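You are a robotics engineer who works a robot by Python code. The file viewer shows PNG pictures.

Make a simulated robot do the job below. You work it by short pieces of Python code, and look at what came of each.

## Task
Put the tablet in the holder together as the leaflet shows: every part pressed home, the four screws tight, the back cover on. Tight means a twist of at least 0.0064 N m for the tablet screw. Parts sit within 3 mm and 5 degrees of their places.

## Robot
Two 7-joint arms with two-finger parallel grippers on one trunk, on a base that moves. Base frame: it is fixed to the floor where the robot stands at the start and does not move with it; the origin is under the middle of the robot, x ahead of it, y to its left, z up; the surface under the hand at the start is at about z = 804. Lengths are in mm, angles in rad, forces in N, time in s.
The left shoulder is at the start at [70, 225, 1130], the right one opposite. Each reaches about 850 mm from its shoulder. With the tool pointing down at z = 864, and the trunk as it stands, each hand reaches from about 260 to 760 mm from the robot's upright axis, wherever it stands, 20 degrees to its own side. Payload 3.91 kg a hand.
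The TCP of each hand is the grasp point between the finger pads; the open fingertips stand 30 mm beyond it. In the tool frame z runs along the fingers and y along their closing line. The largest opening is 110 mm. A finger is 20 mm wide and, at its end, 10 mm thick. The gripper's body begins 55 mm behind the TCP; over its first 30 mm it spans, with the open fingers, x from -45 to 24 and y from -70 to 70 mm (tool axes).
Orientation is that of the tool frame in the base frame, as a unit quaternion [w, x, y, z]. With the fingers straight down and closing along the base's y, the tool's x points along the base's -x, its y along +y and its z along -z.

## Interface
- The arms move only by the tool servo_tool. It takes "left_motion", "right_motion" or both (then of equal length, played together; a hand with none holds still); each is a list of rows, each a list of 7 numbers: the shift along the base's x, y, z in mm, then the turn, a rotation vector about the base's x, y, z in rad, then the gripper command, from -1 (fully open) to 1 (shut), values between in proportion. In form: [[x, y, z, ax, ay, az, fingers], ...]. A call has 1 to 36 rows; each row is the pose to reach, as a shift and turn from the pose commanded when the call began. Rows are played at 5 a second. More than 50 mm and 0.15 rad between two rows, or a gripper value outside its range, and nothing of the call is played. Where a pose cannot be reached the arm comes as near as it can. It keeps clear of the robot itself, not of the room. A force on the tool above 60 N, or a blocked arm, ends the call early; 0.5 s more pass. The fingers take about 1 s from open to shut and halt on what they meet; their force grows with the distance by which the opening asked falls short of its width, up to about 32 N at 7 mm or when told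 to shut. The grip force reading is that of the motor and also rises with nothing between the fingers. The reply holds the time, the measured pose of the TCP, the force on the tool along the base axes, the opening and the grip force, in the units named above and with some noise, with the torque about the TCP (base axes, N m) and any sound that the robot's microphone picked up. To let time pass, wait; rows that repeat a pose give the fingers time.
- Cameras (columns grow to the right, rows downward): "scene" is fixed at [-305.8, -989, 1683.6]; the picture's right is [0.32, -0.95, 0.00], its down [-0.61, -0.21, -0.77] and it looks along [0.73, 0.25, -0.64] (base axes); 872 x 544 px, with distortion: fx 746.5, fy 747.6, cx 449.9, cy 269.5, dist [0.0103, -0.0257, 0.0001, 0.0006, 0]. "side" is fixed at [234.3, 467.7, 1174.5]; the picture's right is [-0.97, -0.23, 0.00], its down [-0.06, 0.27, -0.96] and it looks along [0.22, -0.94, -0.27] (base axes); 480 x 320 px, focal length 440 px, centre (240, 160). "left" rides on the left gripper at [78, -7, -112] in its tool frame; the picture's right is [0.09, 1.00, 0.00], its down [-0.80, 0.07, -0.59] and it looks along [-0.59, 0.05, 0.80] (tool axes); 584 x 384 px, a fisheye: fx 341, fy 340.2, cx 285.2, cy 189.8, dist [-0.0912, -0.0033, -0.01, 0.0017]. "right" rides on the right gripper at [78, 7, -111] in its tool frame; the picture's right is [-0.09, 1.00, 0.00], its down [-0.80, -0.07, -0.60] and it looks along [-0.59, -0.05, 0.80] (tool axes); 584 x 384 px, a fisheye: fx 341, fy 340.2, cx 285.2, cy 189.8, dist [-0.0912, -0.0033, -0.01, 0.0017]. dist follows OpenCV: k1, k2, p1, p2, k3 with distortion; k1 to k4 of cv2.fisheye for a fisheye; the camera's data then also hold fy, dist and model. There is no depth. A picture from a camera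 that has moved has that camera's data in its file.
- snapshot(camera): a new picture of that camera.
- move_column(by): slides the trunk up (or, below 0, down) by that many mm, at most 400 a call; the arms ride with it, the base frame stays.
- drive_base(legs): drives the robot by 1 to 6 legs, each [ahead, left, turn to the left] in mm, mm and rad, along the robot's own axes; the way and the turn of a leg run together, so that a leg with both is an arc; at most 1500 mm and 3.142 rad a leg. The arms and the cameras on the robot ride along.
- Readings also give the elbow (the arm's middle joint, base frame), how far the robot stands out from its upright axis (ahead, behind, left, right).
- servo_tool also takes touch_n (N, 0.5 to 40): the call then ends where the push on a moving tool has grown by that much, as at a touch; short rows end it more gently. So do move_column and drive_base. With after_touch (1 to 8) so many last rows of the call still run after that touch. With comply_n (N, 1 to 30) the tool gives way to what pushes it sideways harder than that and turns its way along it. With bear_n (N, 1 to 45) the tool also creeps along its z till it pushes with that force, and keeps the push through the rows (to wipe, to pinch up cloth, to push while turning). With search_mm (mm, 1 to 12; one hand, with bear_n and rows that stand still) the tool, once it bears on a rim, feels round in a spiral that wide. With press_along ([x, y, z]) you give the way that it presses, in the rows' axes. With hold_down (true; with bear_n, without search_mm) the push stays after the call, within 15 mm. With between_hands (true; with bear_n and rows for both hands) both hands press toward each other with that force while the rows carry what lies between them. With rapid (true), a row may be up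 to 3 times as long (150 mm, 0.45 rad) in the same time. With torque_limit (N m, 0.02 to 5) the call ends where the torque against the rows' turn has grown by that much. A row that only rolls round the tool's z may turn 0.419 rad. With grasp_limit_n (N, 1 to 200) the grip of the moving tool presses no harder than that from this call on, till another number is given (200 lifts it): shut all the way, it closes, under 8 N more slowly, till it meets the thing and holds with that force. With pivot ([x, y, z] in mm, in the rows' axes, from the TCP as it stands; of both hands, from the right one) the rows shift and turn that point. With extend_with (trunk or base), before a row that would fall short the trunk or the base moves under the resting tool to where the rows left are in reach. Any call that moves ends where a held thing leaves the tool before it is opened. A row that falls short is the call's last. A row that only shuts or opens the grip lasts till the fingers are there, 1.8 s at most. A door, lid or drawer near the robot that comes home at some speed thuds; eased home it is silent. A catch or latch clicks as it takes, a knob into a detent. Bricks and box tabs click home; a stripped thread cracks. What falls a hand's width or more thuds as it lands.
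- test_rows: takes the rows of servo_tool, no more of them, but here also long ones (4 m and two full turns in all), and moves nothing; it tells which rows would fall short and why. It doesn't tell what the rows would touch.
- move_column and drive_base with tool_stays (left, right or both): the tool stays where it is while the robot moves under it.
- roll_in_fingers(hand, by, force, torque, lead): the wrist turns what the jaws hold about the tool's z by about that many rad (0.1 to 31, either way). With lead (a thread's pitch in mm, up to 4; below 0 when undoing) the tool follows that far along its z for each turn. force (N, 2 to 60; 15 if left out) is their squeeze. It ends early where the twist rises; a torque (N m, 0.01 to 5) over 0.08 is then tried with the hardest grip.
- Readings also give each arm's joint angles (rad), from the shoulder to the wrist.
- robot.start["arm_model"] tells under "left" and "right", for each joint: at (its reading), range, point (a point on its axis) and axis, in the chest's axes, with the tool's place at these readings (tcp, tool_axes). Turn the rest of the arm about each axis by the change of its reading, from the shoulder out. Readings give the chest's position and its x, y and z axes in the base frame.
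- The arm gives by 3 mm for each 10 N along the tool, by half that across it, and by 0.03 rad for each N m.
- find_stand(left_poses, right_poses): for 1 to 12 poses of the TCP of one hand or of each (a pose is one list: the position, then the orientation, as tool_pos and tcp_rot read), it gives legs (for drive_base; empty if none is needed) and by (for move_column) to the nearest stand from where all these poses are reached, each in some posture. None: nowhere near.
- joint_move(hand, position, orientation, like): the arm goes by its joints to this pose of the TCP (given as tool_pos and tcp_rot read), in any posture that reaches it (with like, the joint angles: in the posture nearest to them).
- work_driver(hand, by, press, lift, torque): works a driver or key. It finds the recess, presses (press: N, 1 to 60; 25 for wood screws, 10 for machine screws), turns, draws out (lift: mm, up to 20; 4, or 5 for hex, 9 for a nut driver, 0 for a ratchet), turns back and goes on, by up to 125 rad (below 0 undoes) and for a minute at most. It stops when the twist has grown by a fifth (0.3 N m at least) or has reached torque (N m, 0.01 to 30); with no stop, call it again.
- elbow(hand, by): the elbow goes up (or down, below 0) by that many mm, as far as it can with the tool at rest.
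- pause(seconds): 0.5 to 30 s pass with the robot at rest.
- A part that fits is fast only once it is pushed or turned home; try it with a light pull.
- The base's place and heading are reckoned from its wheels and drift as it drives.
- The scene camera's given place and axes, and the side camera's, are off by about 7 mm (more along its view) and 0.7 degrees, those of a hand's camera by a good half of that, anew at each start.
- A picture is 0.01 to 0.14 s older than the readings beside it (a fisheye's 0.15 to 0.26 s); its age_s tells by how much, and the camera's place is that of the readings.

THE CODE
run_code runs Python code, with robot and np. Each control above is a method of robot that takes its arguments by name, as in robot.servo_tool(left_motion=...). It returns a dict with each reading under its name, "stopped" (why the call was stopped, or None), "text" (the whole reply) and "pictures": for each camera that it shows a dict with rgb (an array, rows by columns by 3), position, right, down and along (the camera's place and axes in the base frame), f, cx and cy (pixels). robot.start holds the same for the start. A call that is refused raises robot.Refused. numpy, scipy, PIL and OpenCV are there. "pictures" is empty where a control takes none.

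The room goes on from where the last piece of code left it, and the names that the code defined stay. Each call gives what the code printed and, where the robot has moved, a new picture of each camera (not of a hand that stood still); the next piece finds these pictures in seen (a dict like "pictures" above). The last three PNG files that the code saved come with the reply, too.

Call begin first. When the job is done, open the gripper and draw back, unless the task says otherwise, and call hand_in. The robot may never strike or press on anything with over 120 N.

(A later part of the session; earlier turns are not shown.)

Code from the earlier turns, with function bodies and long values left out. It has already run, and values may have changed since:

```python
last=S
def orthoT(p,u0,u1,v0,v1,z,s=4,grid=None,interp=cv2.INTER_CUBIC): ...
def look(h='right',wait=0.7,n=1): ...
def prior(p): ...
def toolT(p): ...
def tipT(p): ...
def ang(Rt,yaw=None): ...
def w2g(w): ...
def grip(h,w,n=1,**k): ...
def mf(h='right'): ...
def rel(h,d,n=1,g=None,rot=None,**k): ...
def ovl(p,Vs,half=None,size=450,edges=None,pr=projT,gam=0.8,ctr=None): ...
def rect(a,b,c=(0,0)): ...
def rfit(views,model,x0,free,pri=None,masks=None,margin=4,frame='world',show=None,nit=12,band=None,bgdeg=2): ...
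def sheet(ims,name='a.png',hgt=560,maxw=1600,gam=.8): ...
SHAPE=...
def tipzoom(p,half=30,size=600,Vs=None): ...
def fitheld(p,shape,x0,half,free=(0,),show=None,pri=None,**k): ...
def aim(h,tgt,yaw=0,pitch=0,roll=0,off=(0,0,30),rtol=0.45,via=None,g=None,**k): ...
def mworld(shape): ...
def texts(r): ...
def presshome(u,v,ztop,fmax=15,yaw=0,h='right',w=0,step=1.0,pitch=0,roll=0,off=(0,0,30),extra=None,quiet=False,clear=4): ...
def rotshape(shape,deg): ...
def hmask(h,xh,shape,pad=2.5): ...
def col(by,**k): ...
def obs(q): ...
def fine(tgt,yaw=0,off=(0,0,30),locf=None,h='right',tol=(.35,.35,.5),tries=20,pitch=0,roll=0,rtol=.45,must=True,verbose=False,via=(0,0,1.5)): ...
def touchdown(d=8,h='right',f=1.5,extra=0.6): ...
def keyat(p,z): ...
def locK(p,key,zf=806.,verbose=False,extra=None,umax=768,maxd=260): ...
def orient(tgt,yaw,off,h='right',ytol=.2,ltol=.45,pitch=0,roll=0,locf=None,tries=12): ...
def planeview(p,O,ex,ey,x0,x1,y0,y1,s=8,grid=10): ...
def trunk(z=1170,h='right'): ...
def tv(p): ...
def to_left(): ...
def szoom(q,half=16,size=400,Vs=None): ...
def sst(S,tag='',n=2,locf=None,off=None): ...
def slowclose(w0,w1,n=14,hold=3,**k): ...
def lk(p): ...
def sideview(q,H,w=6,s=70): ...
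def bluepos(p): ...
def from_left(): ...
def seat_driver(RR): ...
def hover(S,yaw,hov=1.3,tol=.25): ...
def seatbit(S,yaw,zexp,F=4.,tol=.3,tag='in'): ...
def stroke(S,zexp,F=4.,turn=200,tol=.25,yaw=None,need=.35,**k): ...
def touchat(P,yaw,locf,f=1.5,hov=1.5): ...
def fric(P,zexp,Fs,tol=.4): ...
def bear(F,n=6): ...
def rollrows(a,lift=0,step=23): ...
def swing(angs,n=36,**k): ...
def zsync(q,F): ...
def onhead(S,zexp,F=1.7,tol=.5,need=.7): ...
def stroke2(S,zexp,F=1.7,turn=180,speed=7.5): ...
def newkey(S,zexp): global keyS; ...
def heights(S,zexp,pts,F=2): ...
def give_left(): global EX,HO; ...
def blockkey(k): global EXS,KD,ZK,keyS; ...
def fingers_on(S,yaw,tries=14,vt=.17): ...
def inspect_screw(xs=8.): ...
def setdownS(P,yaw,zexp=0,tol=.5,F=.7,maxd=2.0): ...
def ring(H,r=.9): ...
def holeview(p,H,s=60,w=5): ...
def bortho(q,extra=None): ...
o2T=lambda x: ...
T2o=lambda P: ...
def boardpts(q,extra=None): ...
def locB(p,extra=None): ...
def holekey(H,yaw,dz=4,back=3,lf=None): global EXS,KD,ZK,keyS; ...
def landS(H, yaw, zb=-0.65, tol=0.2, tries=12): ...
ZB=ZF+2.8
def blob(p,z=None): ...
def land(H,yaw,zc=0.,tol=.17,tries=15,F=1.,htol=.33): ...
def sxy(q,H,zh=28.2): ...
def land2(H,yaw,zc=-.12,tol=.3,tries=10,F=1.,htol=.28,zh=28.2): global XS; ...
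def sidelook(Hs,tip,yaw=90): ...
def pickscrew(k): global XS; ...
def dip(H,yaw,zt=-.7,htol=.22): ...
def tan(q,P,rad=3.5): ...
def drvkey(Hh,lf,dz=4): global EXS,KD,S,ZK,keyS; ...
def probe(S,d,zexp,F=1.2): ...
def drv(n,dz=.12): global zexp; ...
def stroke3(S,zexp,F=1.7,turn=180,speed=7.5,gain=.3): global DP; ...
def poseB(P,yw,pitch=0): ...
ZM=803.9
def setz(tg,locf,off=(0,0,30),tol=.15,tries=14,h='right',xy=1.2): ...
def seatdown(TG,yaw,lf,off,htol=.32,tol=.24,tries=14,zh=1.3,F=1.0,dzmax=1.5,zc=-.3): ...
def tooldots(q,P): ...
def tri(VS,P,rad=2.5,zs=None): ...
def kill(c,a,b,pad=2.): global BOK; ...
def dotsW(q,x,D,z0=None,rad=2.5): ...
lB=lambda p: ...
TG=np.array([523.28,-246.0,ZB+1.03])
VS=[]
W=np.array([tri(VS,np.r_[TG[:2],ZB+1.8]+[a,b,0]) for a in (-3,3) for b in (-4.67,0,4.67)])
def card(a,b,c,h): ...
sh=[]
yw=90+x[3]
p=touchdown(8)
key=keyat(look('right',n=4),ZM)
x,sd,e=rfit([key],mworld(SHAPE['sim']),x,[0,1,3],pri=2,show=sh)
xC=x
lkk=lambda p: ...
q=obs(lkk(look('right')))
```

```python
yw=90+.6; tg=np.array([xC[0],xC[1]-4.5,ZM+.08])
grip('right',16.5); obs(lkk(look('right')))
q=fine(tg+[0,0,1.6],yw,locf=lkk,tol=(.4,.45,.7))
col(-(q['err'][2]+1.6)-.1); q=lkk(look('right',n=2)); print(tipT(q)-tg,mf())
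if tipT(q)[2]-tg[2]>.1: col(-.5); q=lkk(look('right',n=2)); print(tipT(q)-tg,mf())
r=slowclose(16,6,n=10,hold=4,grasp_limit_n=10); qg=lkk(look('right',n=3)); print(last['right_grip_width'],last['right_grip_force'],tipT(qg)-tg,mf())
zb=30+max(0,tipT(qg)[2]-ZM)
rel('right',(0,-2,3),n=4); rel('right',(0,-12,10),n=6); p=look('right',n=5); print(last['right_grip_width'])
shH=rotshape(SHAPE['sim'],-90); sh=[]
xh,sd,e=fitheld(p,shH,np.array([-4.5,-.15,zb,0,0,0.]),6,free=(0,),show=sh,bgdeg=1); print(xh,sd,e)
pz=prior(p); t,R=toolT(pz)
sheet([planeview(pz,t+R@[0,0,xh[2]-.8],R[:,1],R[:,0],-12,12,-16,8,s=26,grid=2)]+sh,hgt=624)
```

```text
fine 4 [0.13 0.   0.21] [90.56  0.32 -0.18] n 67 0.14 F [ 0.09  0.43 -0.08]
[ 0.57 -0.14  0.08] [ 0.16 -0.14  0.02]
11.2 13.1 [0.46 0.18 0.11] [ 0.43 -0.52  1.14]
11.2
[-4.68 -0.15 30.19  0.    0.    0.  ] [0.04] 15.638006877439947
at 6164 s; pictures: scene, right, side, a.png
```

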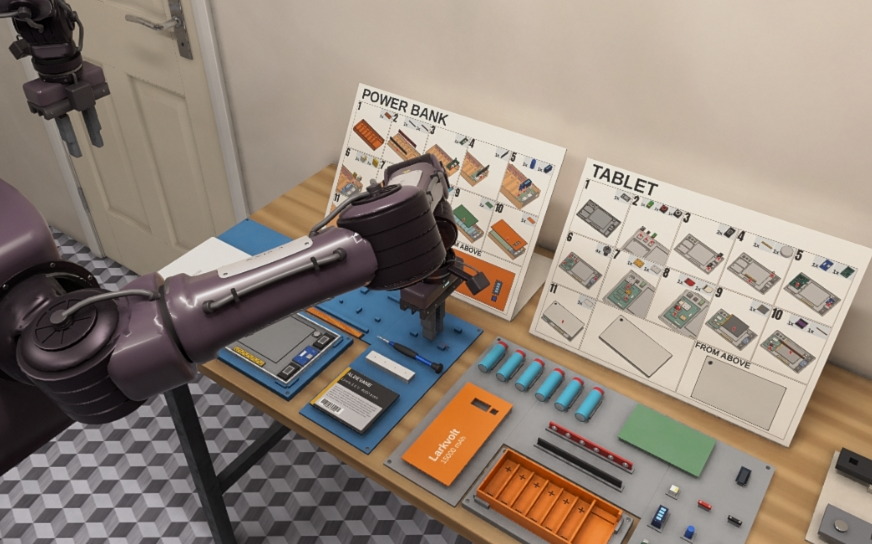

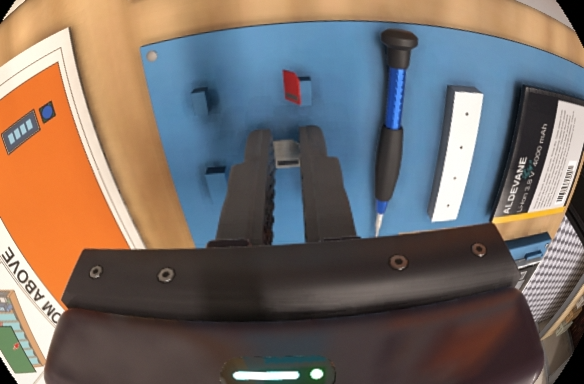

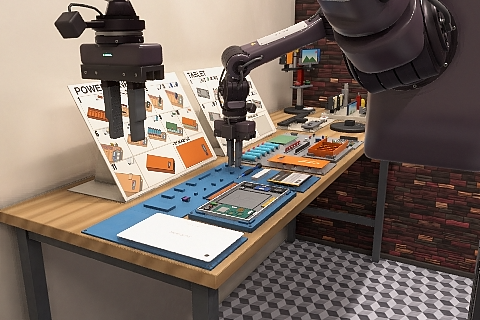

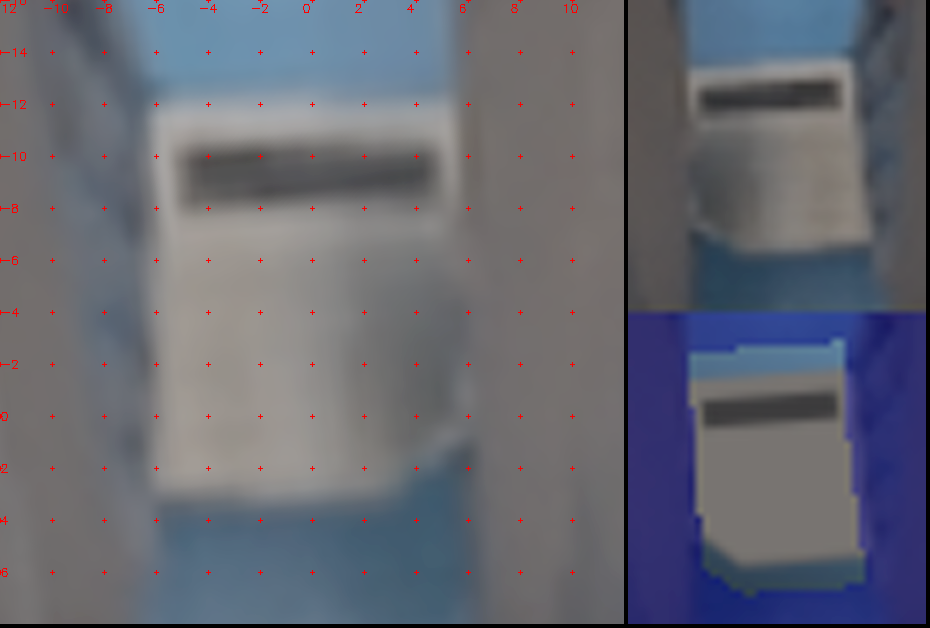

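```python
xh[2]=30.15; EX=hmask('right',xh,shH); lB=lambda p:locB(p,EX)
TG=np.array([533.27,-223.03,ZB+1.8])
aim('right',(680,-500,850),90); aim('right',(560,-300,850),90); trunk(1165)
aim('right',TG+[0,0,14],90,off=xh[:3]); q=obs(lB(look('right'))); print(q['n'],q['nb'])
q=orient(TG+[0,0,4],90,xh[:3],locf=lB,ytol=.4); print(q['n'],q['nb'],fitheld(look('right',n=4),shH,xh,6,free=(0,),bgdeg=1)[0])
q=seatdown(TG,90,lB,xh[:3],zc=0,dzmax=1.2,tol=.24,zh=1.5)
F3=np.c_[rect(13.6,16.6)+TG[:2],np.full(4,ZB+.65)]
sheet([tipzoom(q,half=45,Vs=[F3])])
```

```text
111 41
orient 1 [ 0.06  0.38 -0.06]
107 37 [-4.69 -0.15 30.15  0.    0.    0.  ]
  down [-0.16  0.22  0.17] [89.94 -0.29  0.12] [0.32 0.32 0.52] 106
  down [-0.13  0.12  0.07] [90.05 -0.31  0.14] [-0.71  0.66  1.85] 105
at 6194 s; pictures: scene, right, left, side, a.png
```

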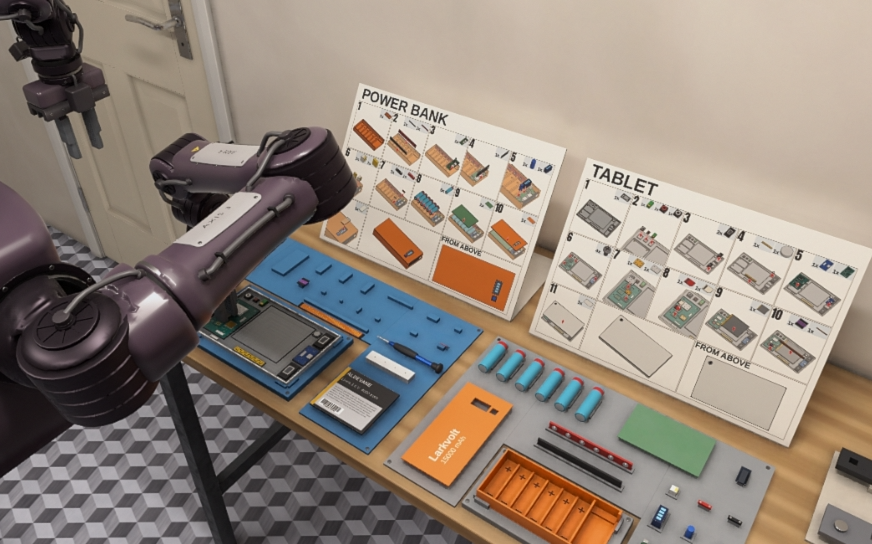

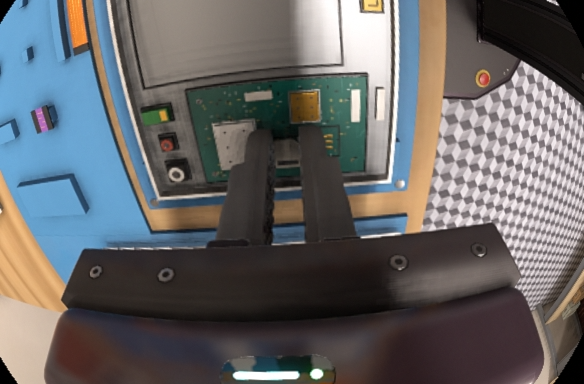

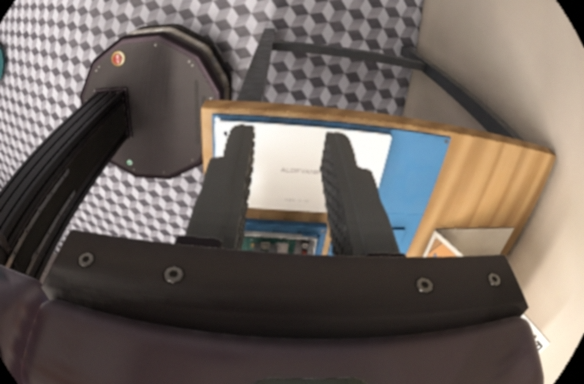

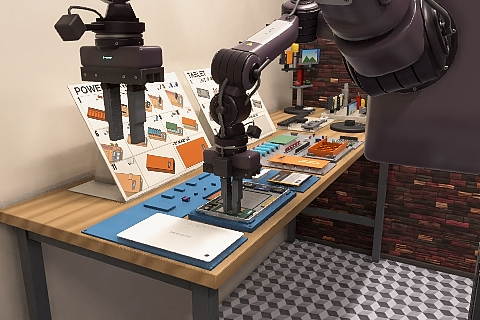

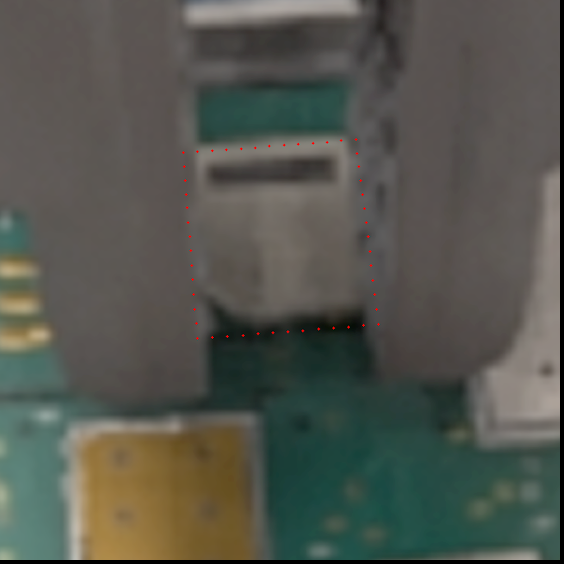

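```python
slowclose(8,16,n=10,hold=3); q=lB(look('right',n=2)); print(last['right_grip_width'],texts(last),mf())
col(6); EX=None; rel('right',(0,0,8),n=2); grip('right',60,grasp_limit_n=200,n=2); VS=[]
for P,yw in [((533,-223,828),90),((533,-223,828),180),((533,-228,828),270)]:
    aim('right',P,yw); VS.append(obs(locB(look('right',n=4))))
sh=[]; x,sd,e=rfit(VS,mworld(SHAPE['sim']),[TG[0],TG[1],ZB+.2,0,0,0],range(6),pri=[1,1,1,3,3,3],show=sh,margin=2); print(x-np.r_[TG[:2],ZB,0,0,0],sd,e)
sheet([orthoT(v,523,544,-234,-212,ZB+.9,s=22,grid=5) for v in VS],hgt=462,maxw=1600)
```

```text
16.1 [] [-0.23  0.88  2.28]
[-0.15  0.02  0.51 -0.65  0.59 -1.43] [0.01 0.01 0.01 0.06 0.18 0.15] 7.0930863256459045
at 6209 s; pictures: scene, right, left, side, a.png
```

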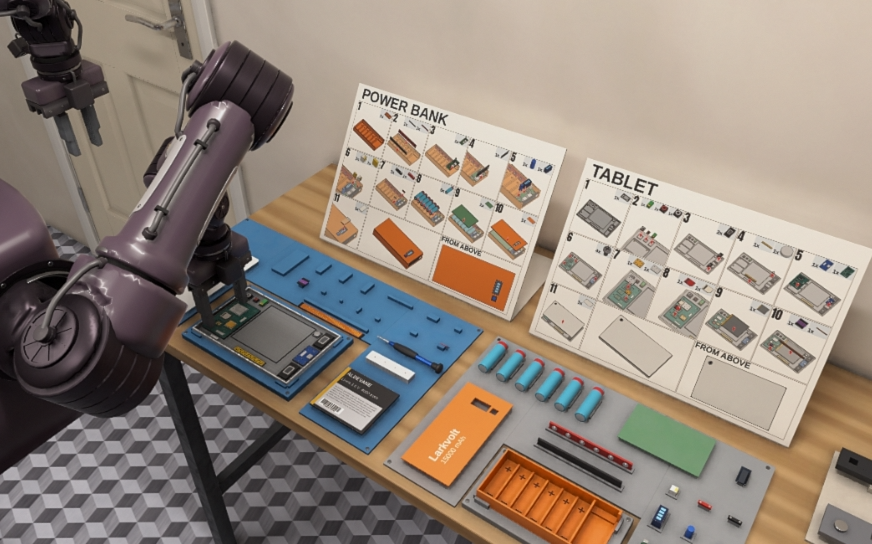

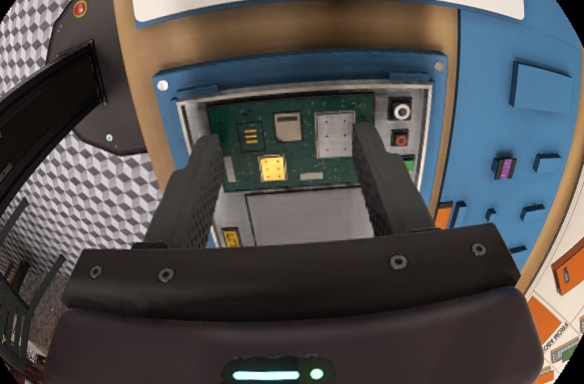

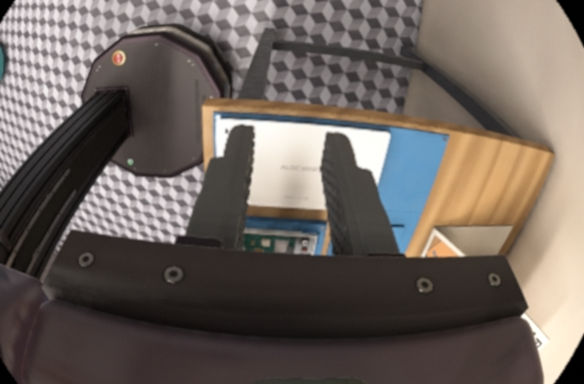

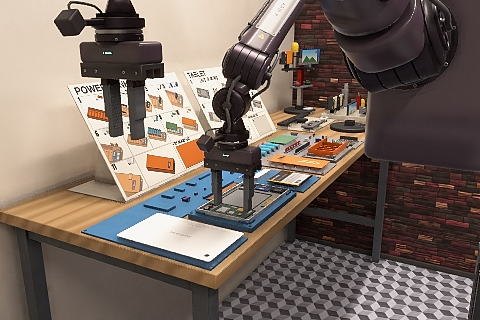

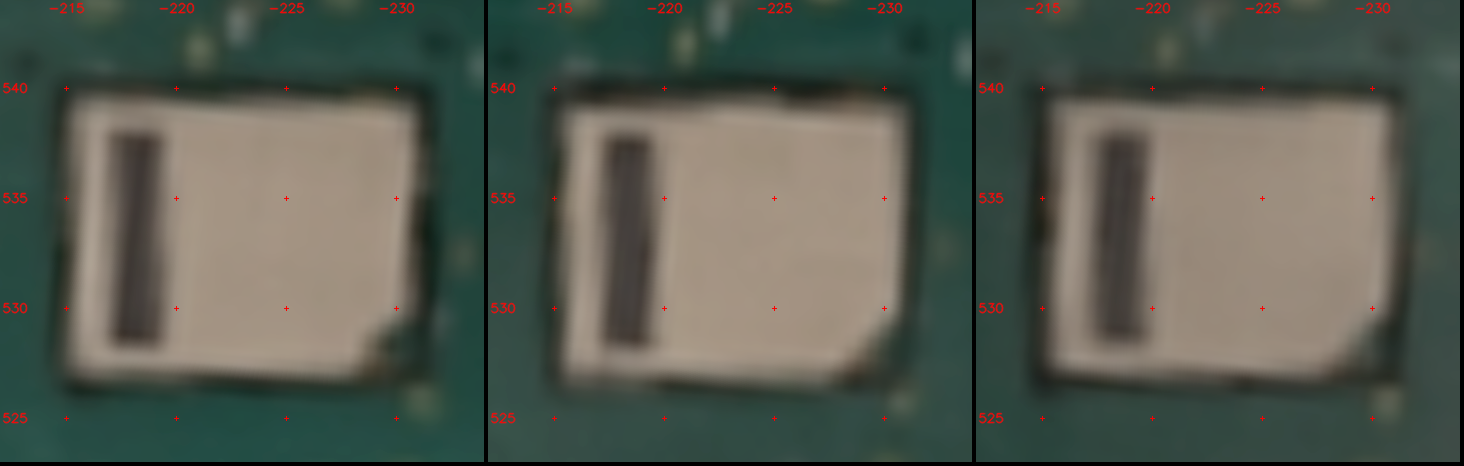

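```python
kill(TG,13.6,16.6,1.5)
aim('right',(533.3,-223,835),180); aim('right',(533.3,-223,835),90,g=1.); grip('right',0,n=2)
q=presshome(533.0,-223.2,ZB+1.2,fmax=9,yaw=90)
```

```text
65
  touch at [-0.14  0.67 -0.05] F [-0.02  0.47  0.59]
   at [-0.03  0.57 -0.1 ] F [-1.05  1.08  2.28]
   at [ 0.04  0.54 -0.12] F [-2.44  1.15  4.35]
   at [ 0.03  0.54 -0.13] F [-1.68 -0.3   7.04]
   at [ 0.04  0.54 -0.13] F [-2.06 -0.46  6.83]
   at [ 0.04  0.54 -0.13] F [-1.81 -0.99  9.16]
  end [ 0.04  0.54 -0.13] [-1.81 -0.99  9.16]
at 6228 s; pictures: scene, right, side
```

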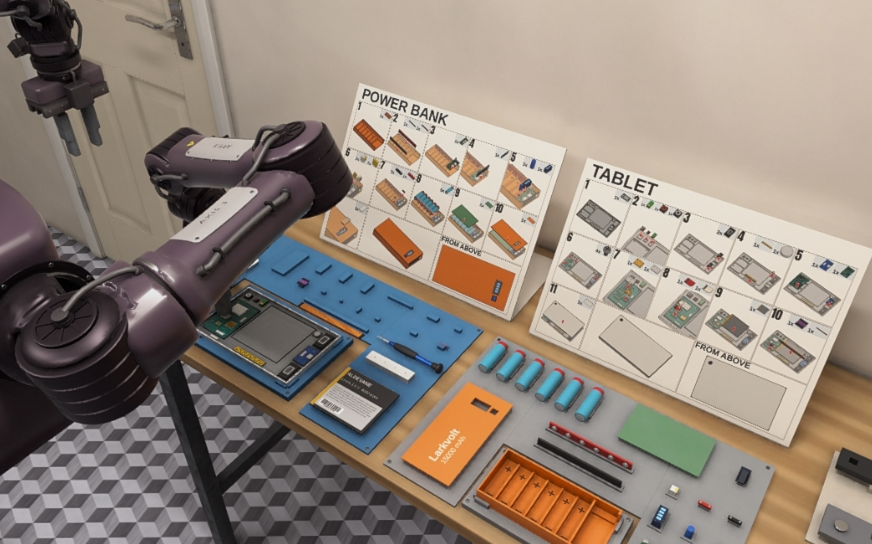

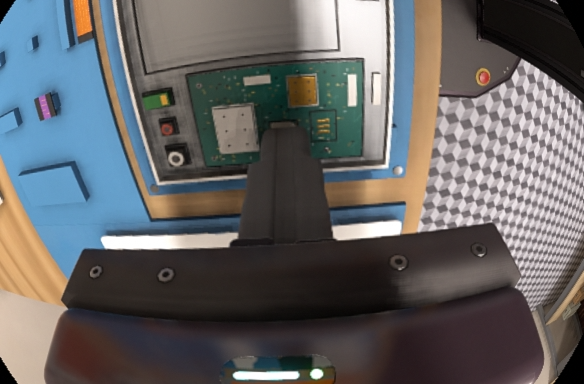

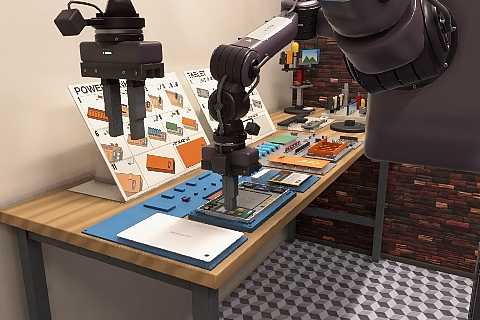

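```python
def tz(u,v,z0,yaw=90,pitch=0,roll=0,off=(0,0,30)):
    off=np.array(off,float)
    aim('right',(u,v,z0+5),yaw,pitch,roll,off=off); obs(locB(look('right'))); aim('right',(u,v,z0+2.5),yaw,pitch,roll,off=off); obs(locB(look('right')))
    touchdown(6); q=locB(look('right',n=3)); t,R=toolT(q); print('tz',t+R@off-[u,v,ZB],mf(),ang(R),q['n']); rel('right',(0,0,5),n=2); return q
tz(513.5,-226.3,ZB+.7); tz(533,-223.2,ZB+1.1)
```

```text
tz [0.22 0.67 1.06] [-0.79 -1.1   1.8 ] [90.17 -0.11 -0.13] 115
tz [0.72 0.94 1.08] [-0.1   1.65  1.97] [90.07 -0.14  0.01] 110
at 6242 s; pictures: scene, right, side
```

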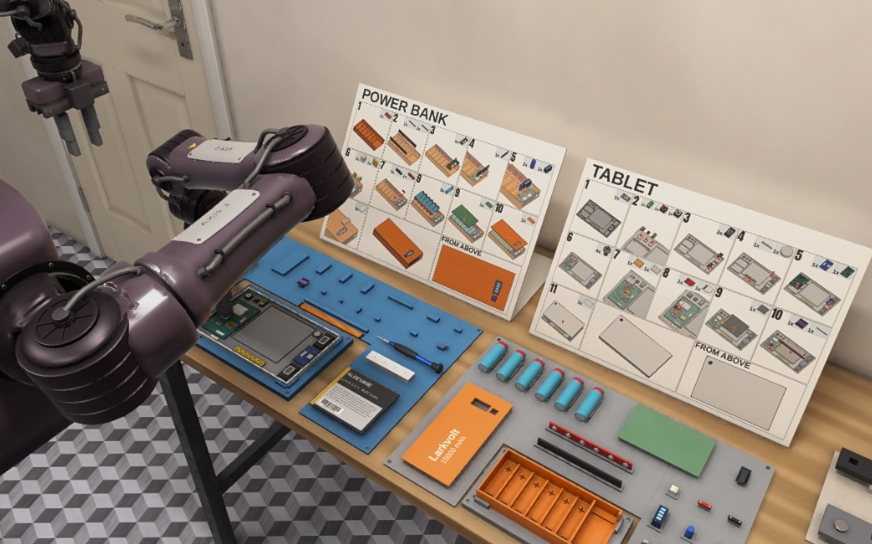

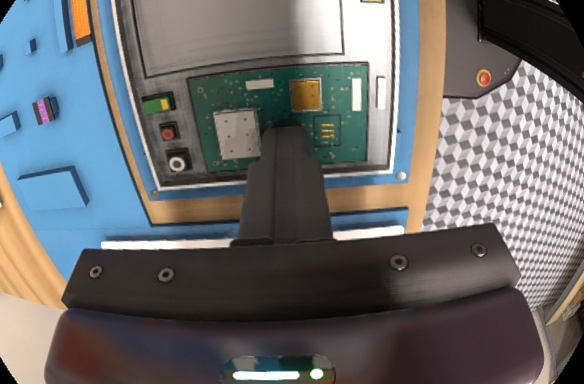

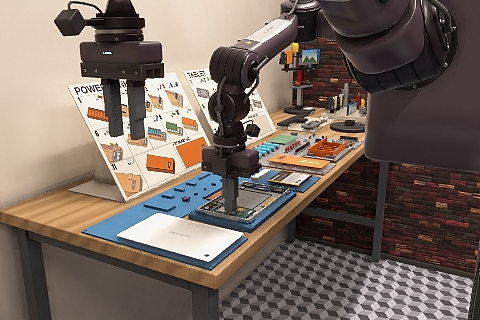

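```python
aim('right',(533,-240,835),180,0,g=w2g(50)); grip('right',50,n=2); print(last['right_grip_width'])
q=presshome(533.2,-223.0,ZB+1.0,fmax=8,yaw=180,w=50,pitch=12,off=(9.3,-30.3,30))
sheet([ovl(q,[F3],half=40,size=560)])
```

```text
50.3
  >> heard: snap
['heard: snap', "stopped in row 11 (right hand): the force on the tool changed by as much as was asked; the commanded pose now lies on the row's line, as far along as the tool got"]
  touch at [ 0.51  0.57 -0.32] F [-0.4  -1.25  2.06]
   at [ 0.51  0.57 -0.31] F [-0.38 -1.08  2.2 ]
   at [ 0.49  0.54 -0.39] F [ 0.84 -0.87  3.9 ]
   at [ 0.5   0.53 -0.38] F [ 1.04 -0.38  3.85]
   at [ 0.49  0.58 -0.54] F [ 0.44 -1.03  6.18]
   at [ 0.52  0.52 -0.61] F [-0.6  -0.31  8.57]
  end [ 0.52  0.52 -0.61] [-0.6  -0.31  8.57]
at 6258 s; pictures: scene, right, side, a.png
```

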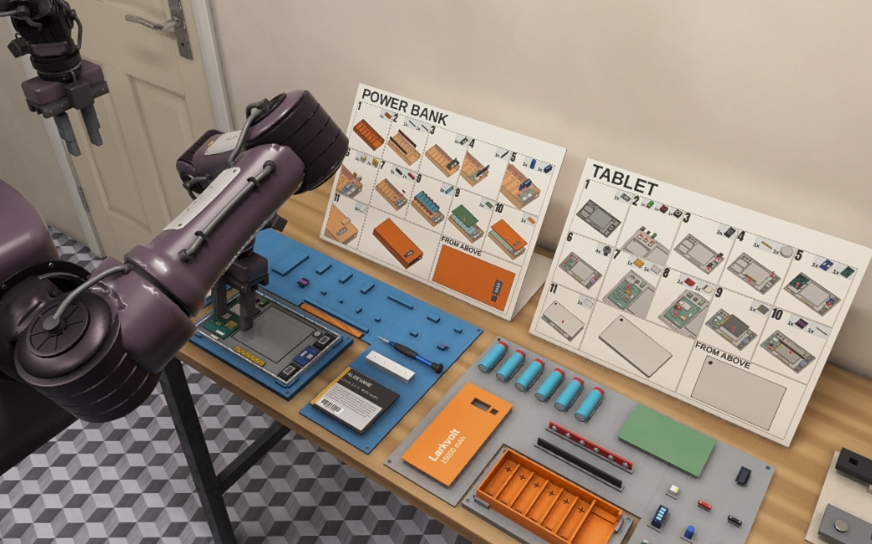

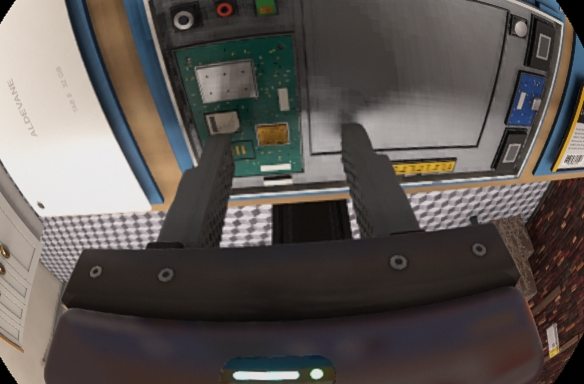

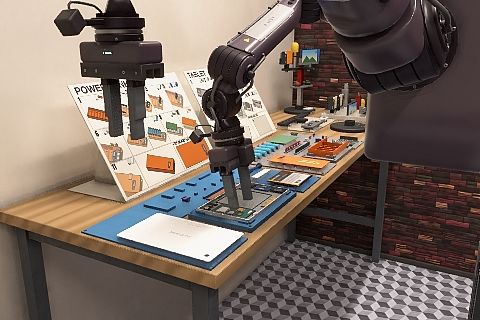

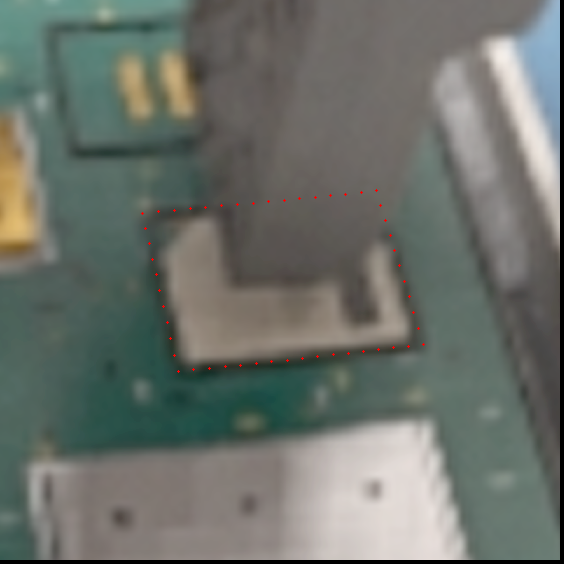

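```python
aim('right',(545,-260,850),180,0); aim('right',(600,-400,860),90,g=w2g(30)); VR=[]
for P,yw in [((695,-548,830),90),((695,-556,825),45),((700,-555,825),0)]:
    aim('right',P,yw); VR.append(obs(prior(look('right',n=4))))
SHAPE['red']=card(11,15,3,.8)+[(rect(8.8,2.3,(0,4.55)),.8,.81)]
sh=[]
for v in VR:
    x,sd,e=rfit([v],mworld(SHAPE['red']),[693.7,-554.8,ZM+4.2,0,50,0],[0,1,3,4],pri=[2,2,3,6],show=sh,margin=2); print(x,sd,e)
sheet(sh+[orthoT(VR[2],680,710,-570,-540,ZM+6.6,s=16,grid=5)],hgt=480)
```

```text
[ 694.56 -554.05  808.1     0.39   53.65    0.  ] [0.03 0.05 0.29 0.43] 10.41652628763486
[ 693.6  -554.42  808.1     0.15   51.81    0.  ] [0.04 0.05 0.28 0.4 ] 6.33127350850018
[ 694.36 -555.25  808.1     0.09   54.67    0.  ] [0.03 0.04 0.32 0.31] 6.973910640715951
at 6270 s; pictures: scene, right, side, a.png
```

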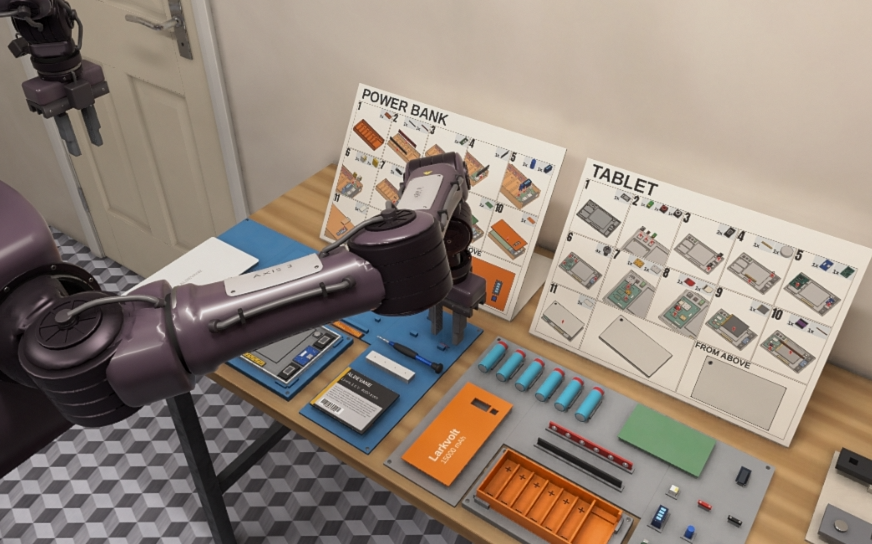

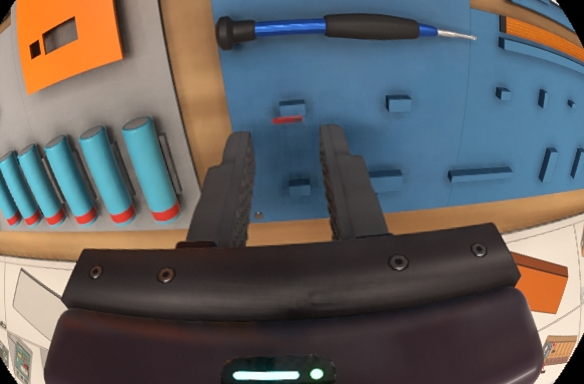

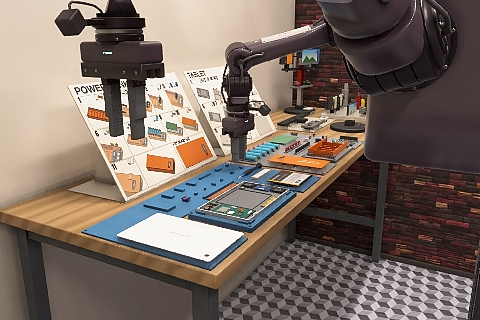

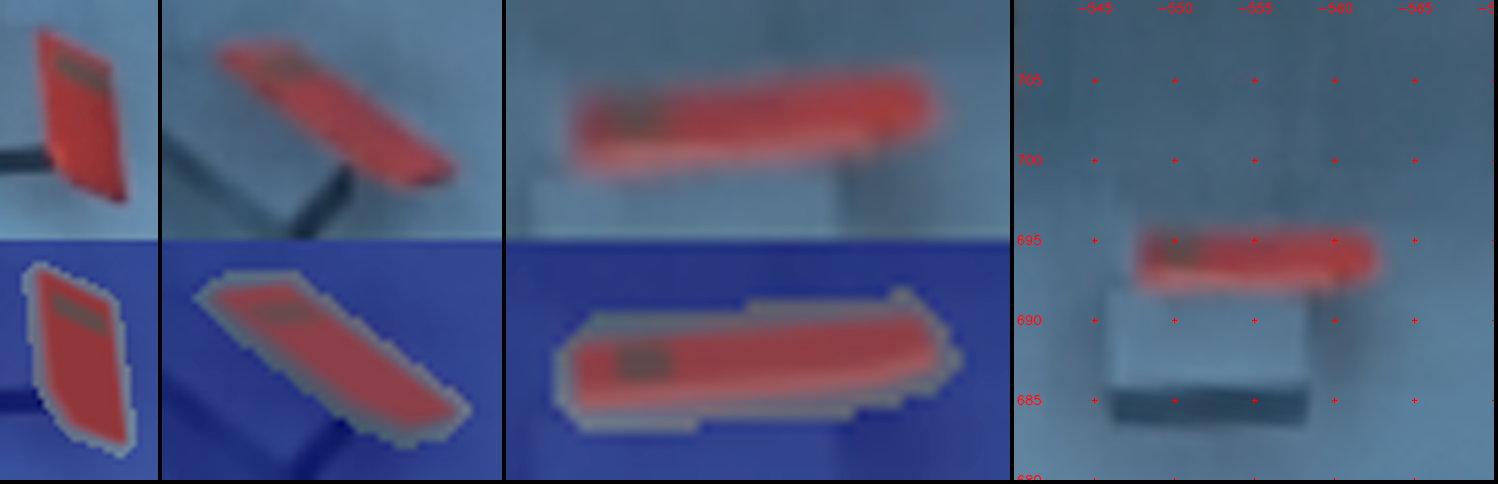

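```python
aim('right',(705,-555.2,816),0,g=w2g(20)); p=obs(prior(look('right',n=3)))
x,sd,e=rfit([p],mworld(SHAPE['red']),[694.3,-555.2,ZM+4.3,0,53.5,0],[0,1],pri=2,margin=2); print(x,tipT(p))
aim('right',(x[0]+13,x[1],ZM+9),0); p=obs(prior(look('right',n=2))); aim('right',(x[0]+13,x[1],ZM+4),0,step=2,touch_n=2); obs(prior(look('right')))
p=touchdown(8); key=keyat(look('right',n=4),ZM); lkk=lambda p:locK(p,key,zf=805.5,maxd=260)
x,sd,e=rfit([key],mworld(SHAPE['red']),x,[0,1],pri=2,margin=2); print(x,sd,e,tipT(key)); xR=x
rel('right',(0,0,3),n=2); q=obs(lkk(look('right'))); print(tipT(q),q['n'],q['rms'])
tg=np.array([x[0]+9.7,x[1],ZM+1.3]); aim('right',tg+[1.5,0,0],0); obs(lkk(look('right')))
q=fine(tg,0,locf=lkk,tol=(.45,.4,.6),via=(1.5,0,0))
sheet([tipzoom(q,half=45),orthoT(q,680,720,-575,-535,ZM+6.6,s=14,grid=5)])
```

```text
[ 694.12 -555.2   808.2     0.     53.5     0.  ] [ 704.96 -556.32  816.06]
touch: read z 803.66 [-0.24 -0.04  1.67]
[ 694.32 -555.19  808.2     0.     53.5     0.  ] [0.02 0.05] 8.72068100690742 [ 707.09 -554.46  803.9 ]
[ 707.39 -554.54  806.91] 78 0.14495756585476782
fine 3 [-0.17 -0.18  0.38] [ 0.24  0.12 -0.02] n 79 0.18 F [-0.01  0.01  0.02]
at 6286 s; pictures: scene, right, side, a.png
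```

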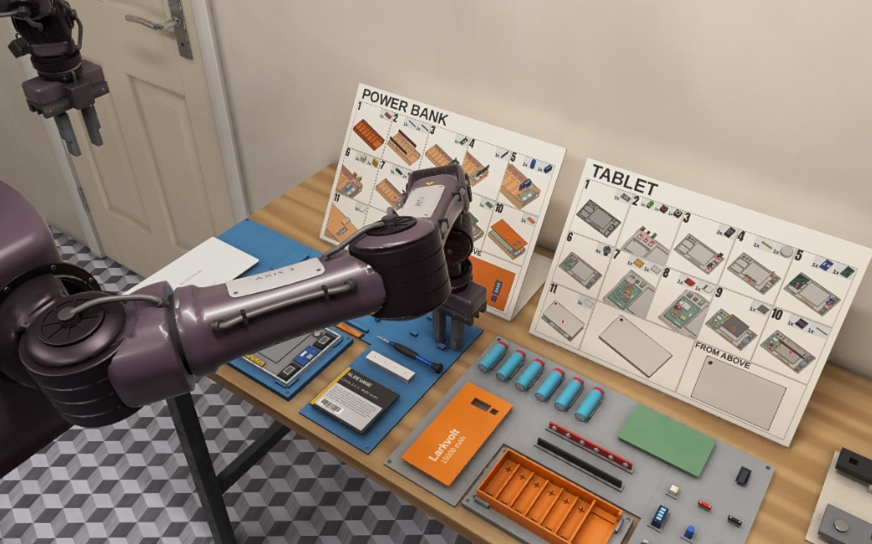

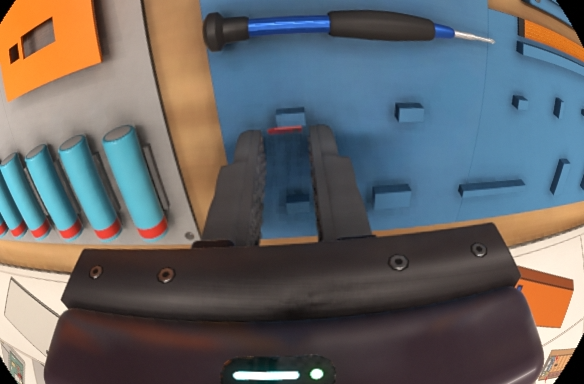

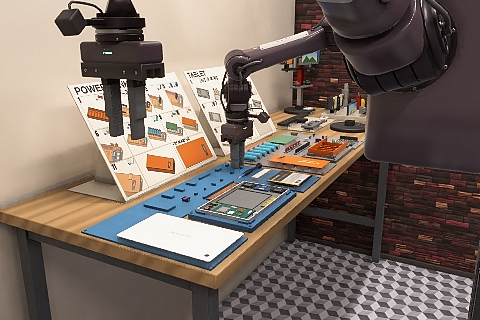

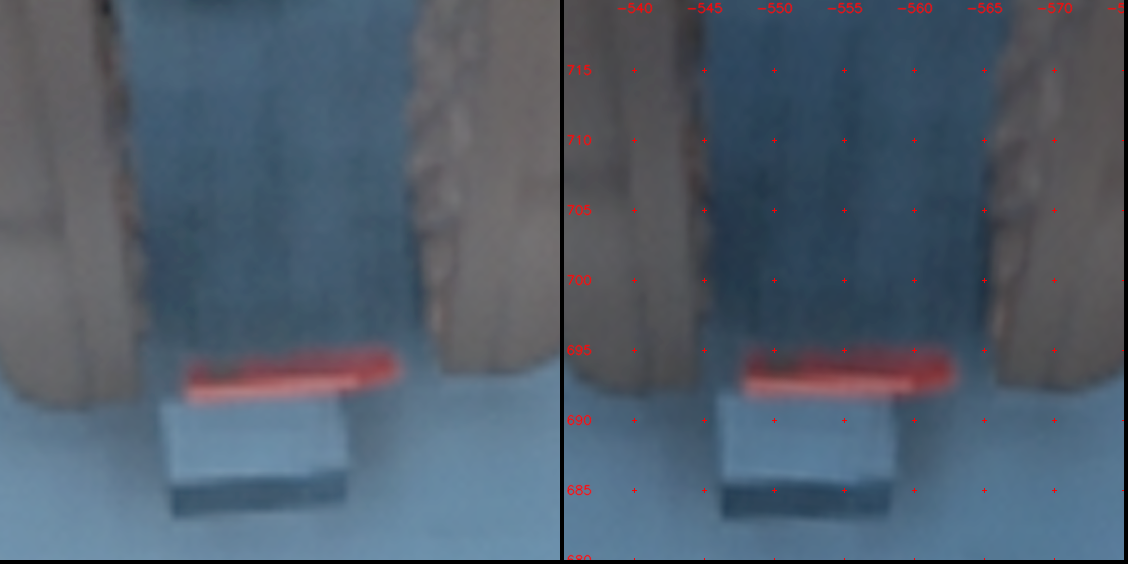

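```python
r=slowclose(20,10,n=12,hold=4,grasp_limit_n=8); qg=lkk(look('right',n=3)); print(last['right_grip_width'],last['right_grip_force'],tipT(qg)-tg,mf())
rel('right',(4,0,2),n=5); q1=obs(lkk(look('right',n=3))); print(last['right_grip_width'],tipT(q1))
sheet([tipzoom(qg,half=45),tipzoom(q1,half=45)])
```

```text
15.3 0.1 [-0.25  0.1  -0.09] [ 0.17 -0.04 -0.09]
12.2 [ 708.31 -555.38  806.82]
at 6293 s; pictures: scene, right, side, a.png
```

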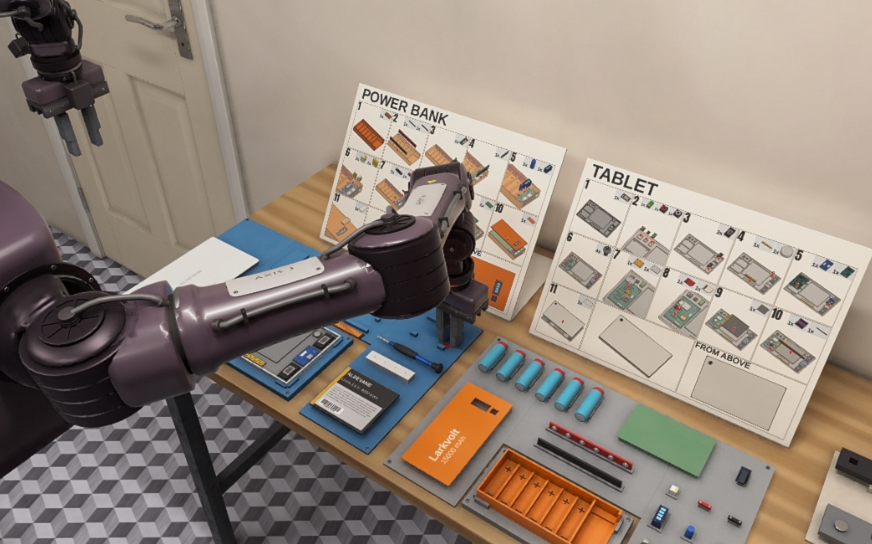

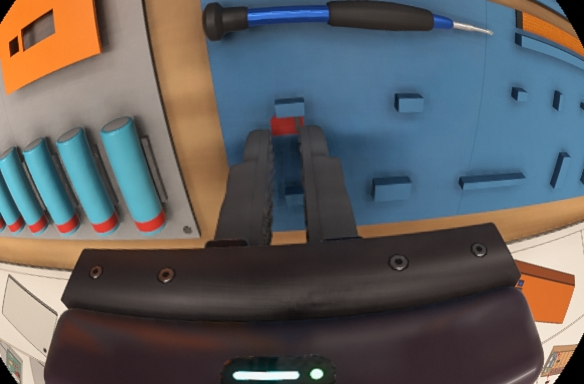

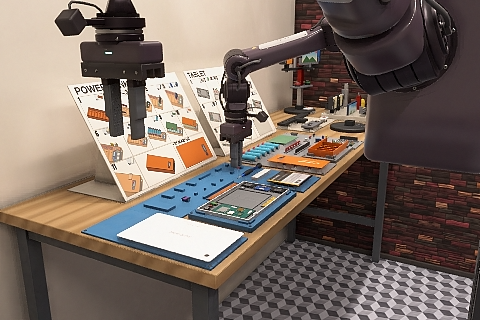

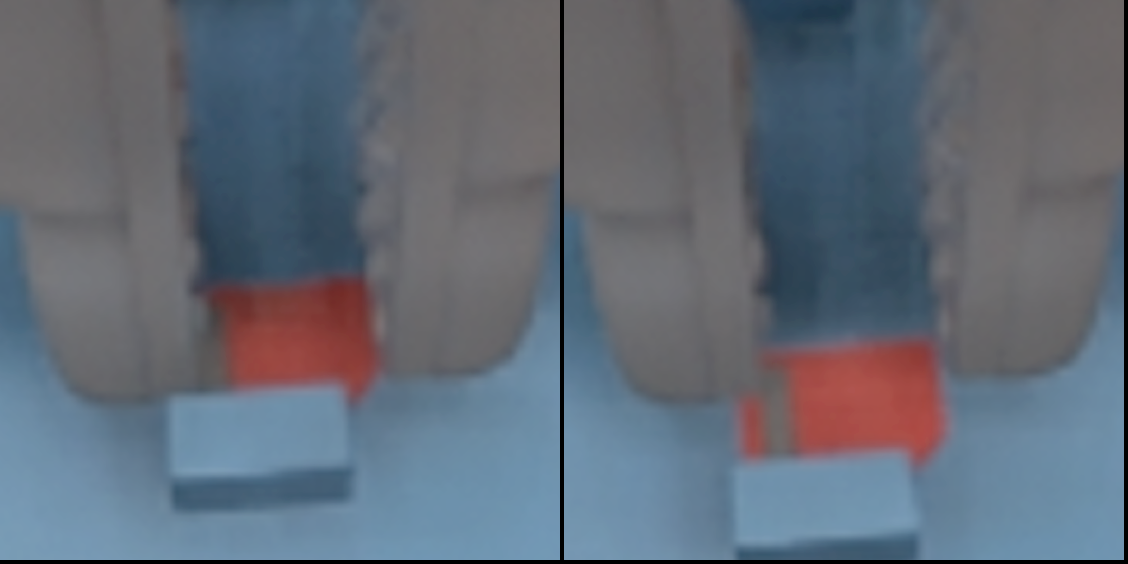

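```python
rel('right',(0,0,3),n=2); grip('right',20,n=3,grasp_limit_n=200); q=obs(lkk(look('right',n=4)))
# far edge and side edges of the card from its colour
def redpos(q,u0=688,u1=725,v0=-570,v1=-540,z=ZM+.8):
    s=10; o=orthoT(q,u0,u1,v0,v1,z,s=s).astype(float); r=o[...,0]-o[...,2]; m=r>(np.percentile(r,97)+np.median(r))/2-15
    ii,jj=np.where(m); return u1-ii.min()/s,u1-ii.max()/s,v1-jj.min()/s,v1-jj.max()/s
e=redpos(q); print(e); c=np.array([e[0]-5.5,(e[2]+e[3])/2]); print(c)
tg=np.array([704.3,c[1],ZM+.08])
q=fine(tg+[0,0,2.0],0,locf=lkk,tol=(.45,.45,.7),via=(1.2,0,0))
col(-(q['err'][2]+2.0)-.15); q=lkk(look('right',n=2)); print(tipT(q)-tg,mf())
if tipT(q)[2]-tg[2]>.15: col(-.55); q=lkk(look('right',n=2)); print(tipT(q)-tg,mf())
r=slowclose(19,9,n=10,hold=4,grasp_limit_n=10); qg=lkk(look('right',n=3)); print(last['right_grip_width'],last['right_grip_force'],tipT(qg)-tg,mf())
rel('right',(4,0,3),n=5); q1=obs(lkk(look('right',n=3))); print(last['right_grip_width'],tipT(q1))
sheet([tipzoom(qg,half=45),tipzoom(q1,half=45)])
```

```text
(np.float64(704.1), np.float64(693.9), np.float64(-546.6), np.float64(-561.8))
[ 698.6 -554.2]
fine 5 [-0.11  0.1   0.65] [0.25 0.01 0.27] n 79 0.13 F [ 0.1  -0.23  0.22]
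[ 0.15  0.23 -0.06] [0.47 0.23 0.77]
14.4 8.4 [-0.07  0.63 -0.17] [-1.35  0.48  2.  ]
14.4 [ 709.03 -553.8   806.13]
at 6311 s; pictures: scene, side, a.png
```

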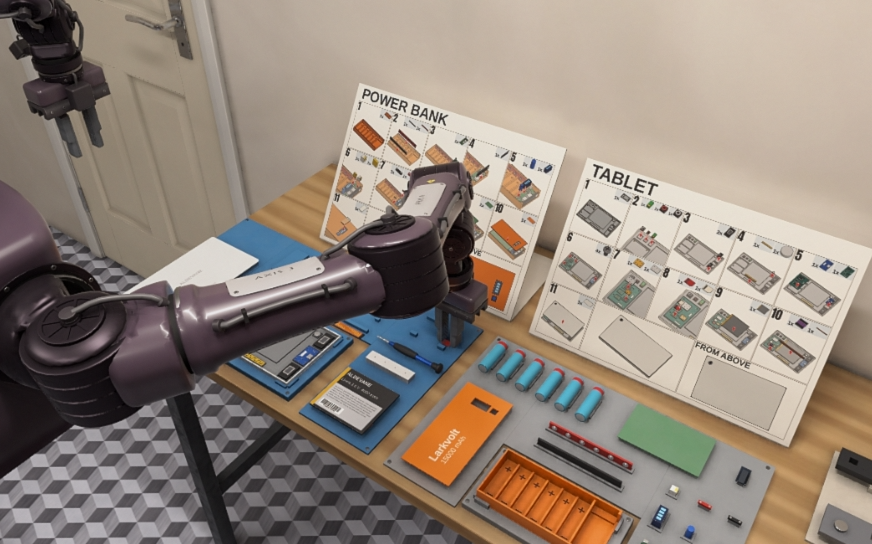

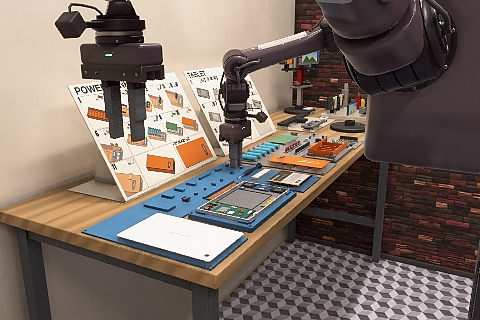

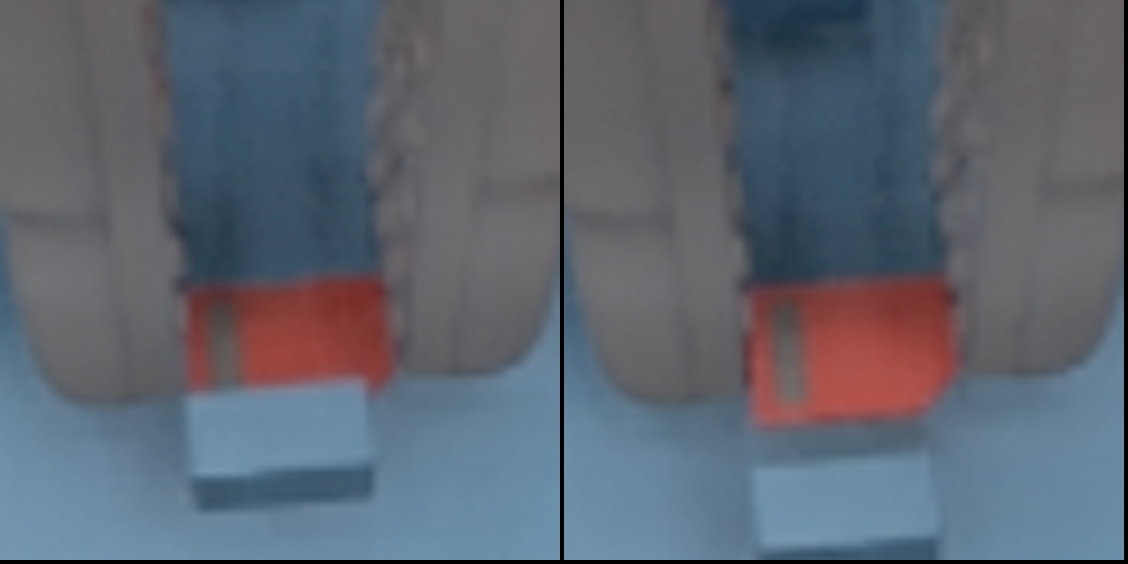

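```python
rel('right',(0,0,9),n=3); aim('right',(717.5,-529,ZM+11),0); obs(prior(look('right'))); aim('right',(717.5,-529,ZM+4),0); obs(prior(look('right')))
p=touchdown(8); slowclose(11,20,n=10,hold=3); p=prior(look('right')); print(last['right_grip_width']); rel('right',(0,0,18),n=5)
aim('right',(712,-529,ZM+18),90,g=w2g(19),grasp_limit_n=200); p=obs(prior(look('right',n=4)))
x,sd,e=rfit([p],mworld(SHAPE['red']),[711.8,-529,ZM,0,0,0],[0,1,3],pri=3); print(x,sd,e,tipT(p)); yw=90+x[3]
aim('right',(x[0],x[1],ZM+4),yw); p=obs(prior(look('right',n=2))); print(tipT(p),mf())
p=touchdown(8); key=keyat(look('right',n=4),ZM); sh=[]
x,sd,e=rfit([key],mworld(SHAPE['red']),x,[0,1,3],pri=2,show=sh); print(x,sd,e,tipT(key)); xC=x
rel('right',(0,0,3),n=2); lkk=lambda p:locK(p,key,zf=805.5,maxd=260); q=obs(lkk(look('right'))); print(tipT(q),q['n'],q['rms'])
sheet([tipzoom(key,half=50)]+sh)
```

```text
19.8
[ 712.3  -528.77  803.9    -0.19    0.      0.  ] [0.02 0.02 0.22] 8.478035456538832 [ 712.1  -529.3   823.51]
[ 712.37 -528.46  808.2 ] [-0.31 -0.17 -0.16]
touch: read z 803.9 [-0.04 -0.49  1.59]
[ 712.6  -527.75  803.9    -0.28    0.      0.  ] [0.02 0.03 0.26] 8.895892070231472 [ 713.23 -526.61  803.9 ]
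[ 713.26 -527.28  806.39] 54 0.0873599143576223
at 6336 s; pictures: scene, right, side, a.png
```

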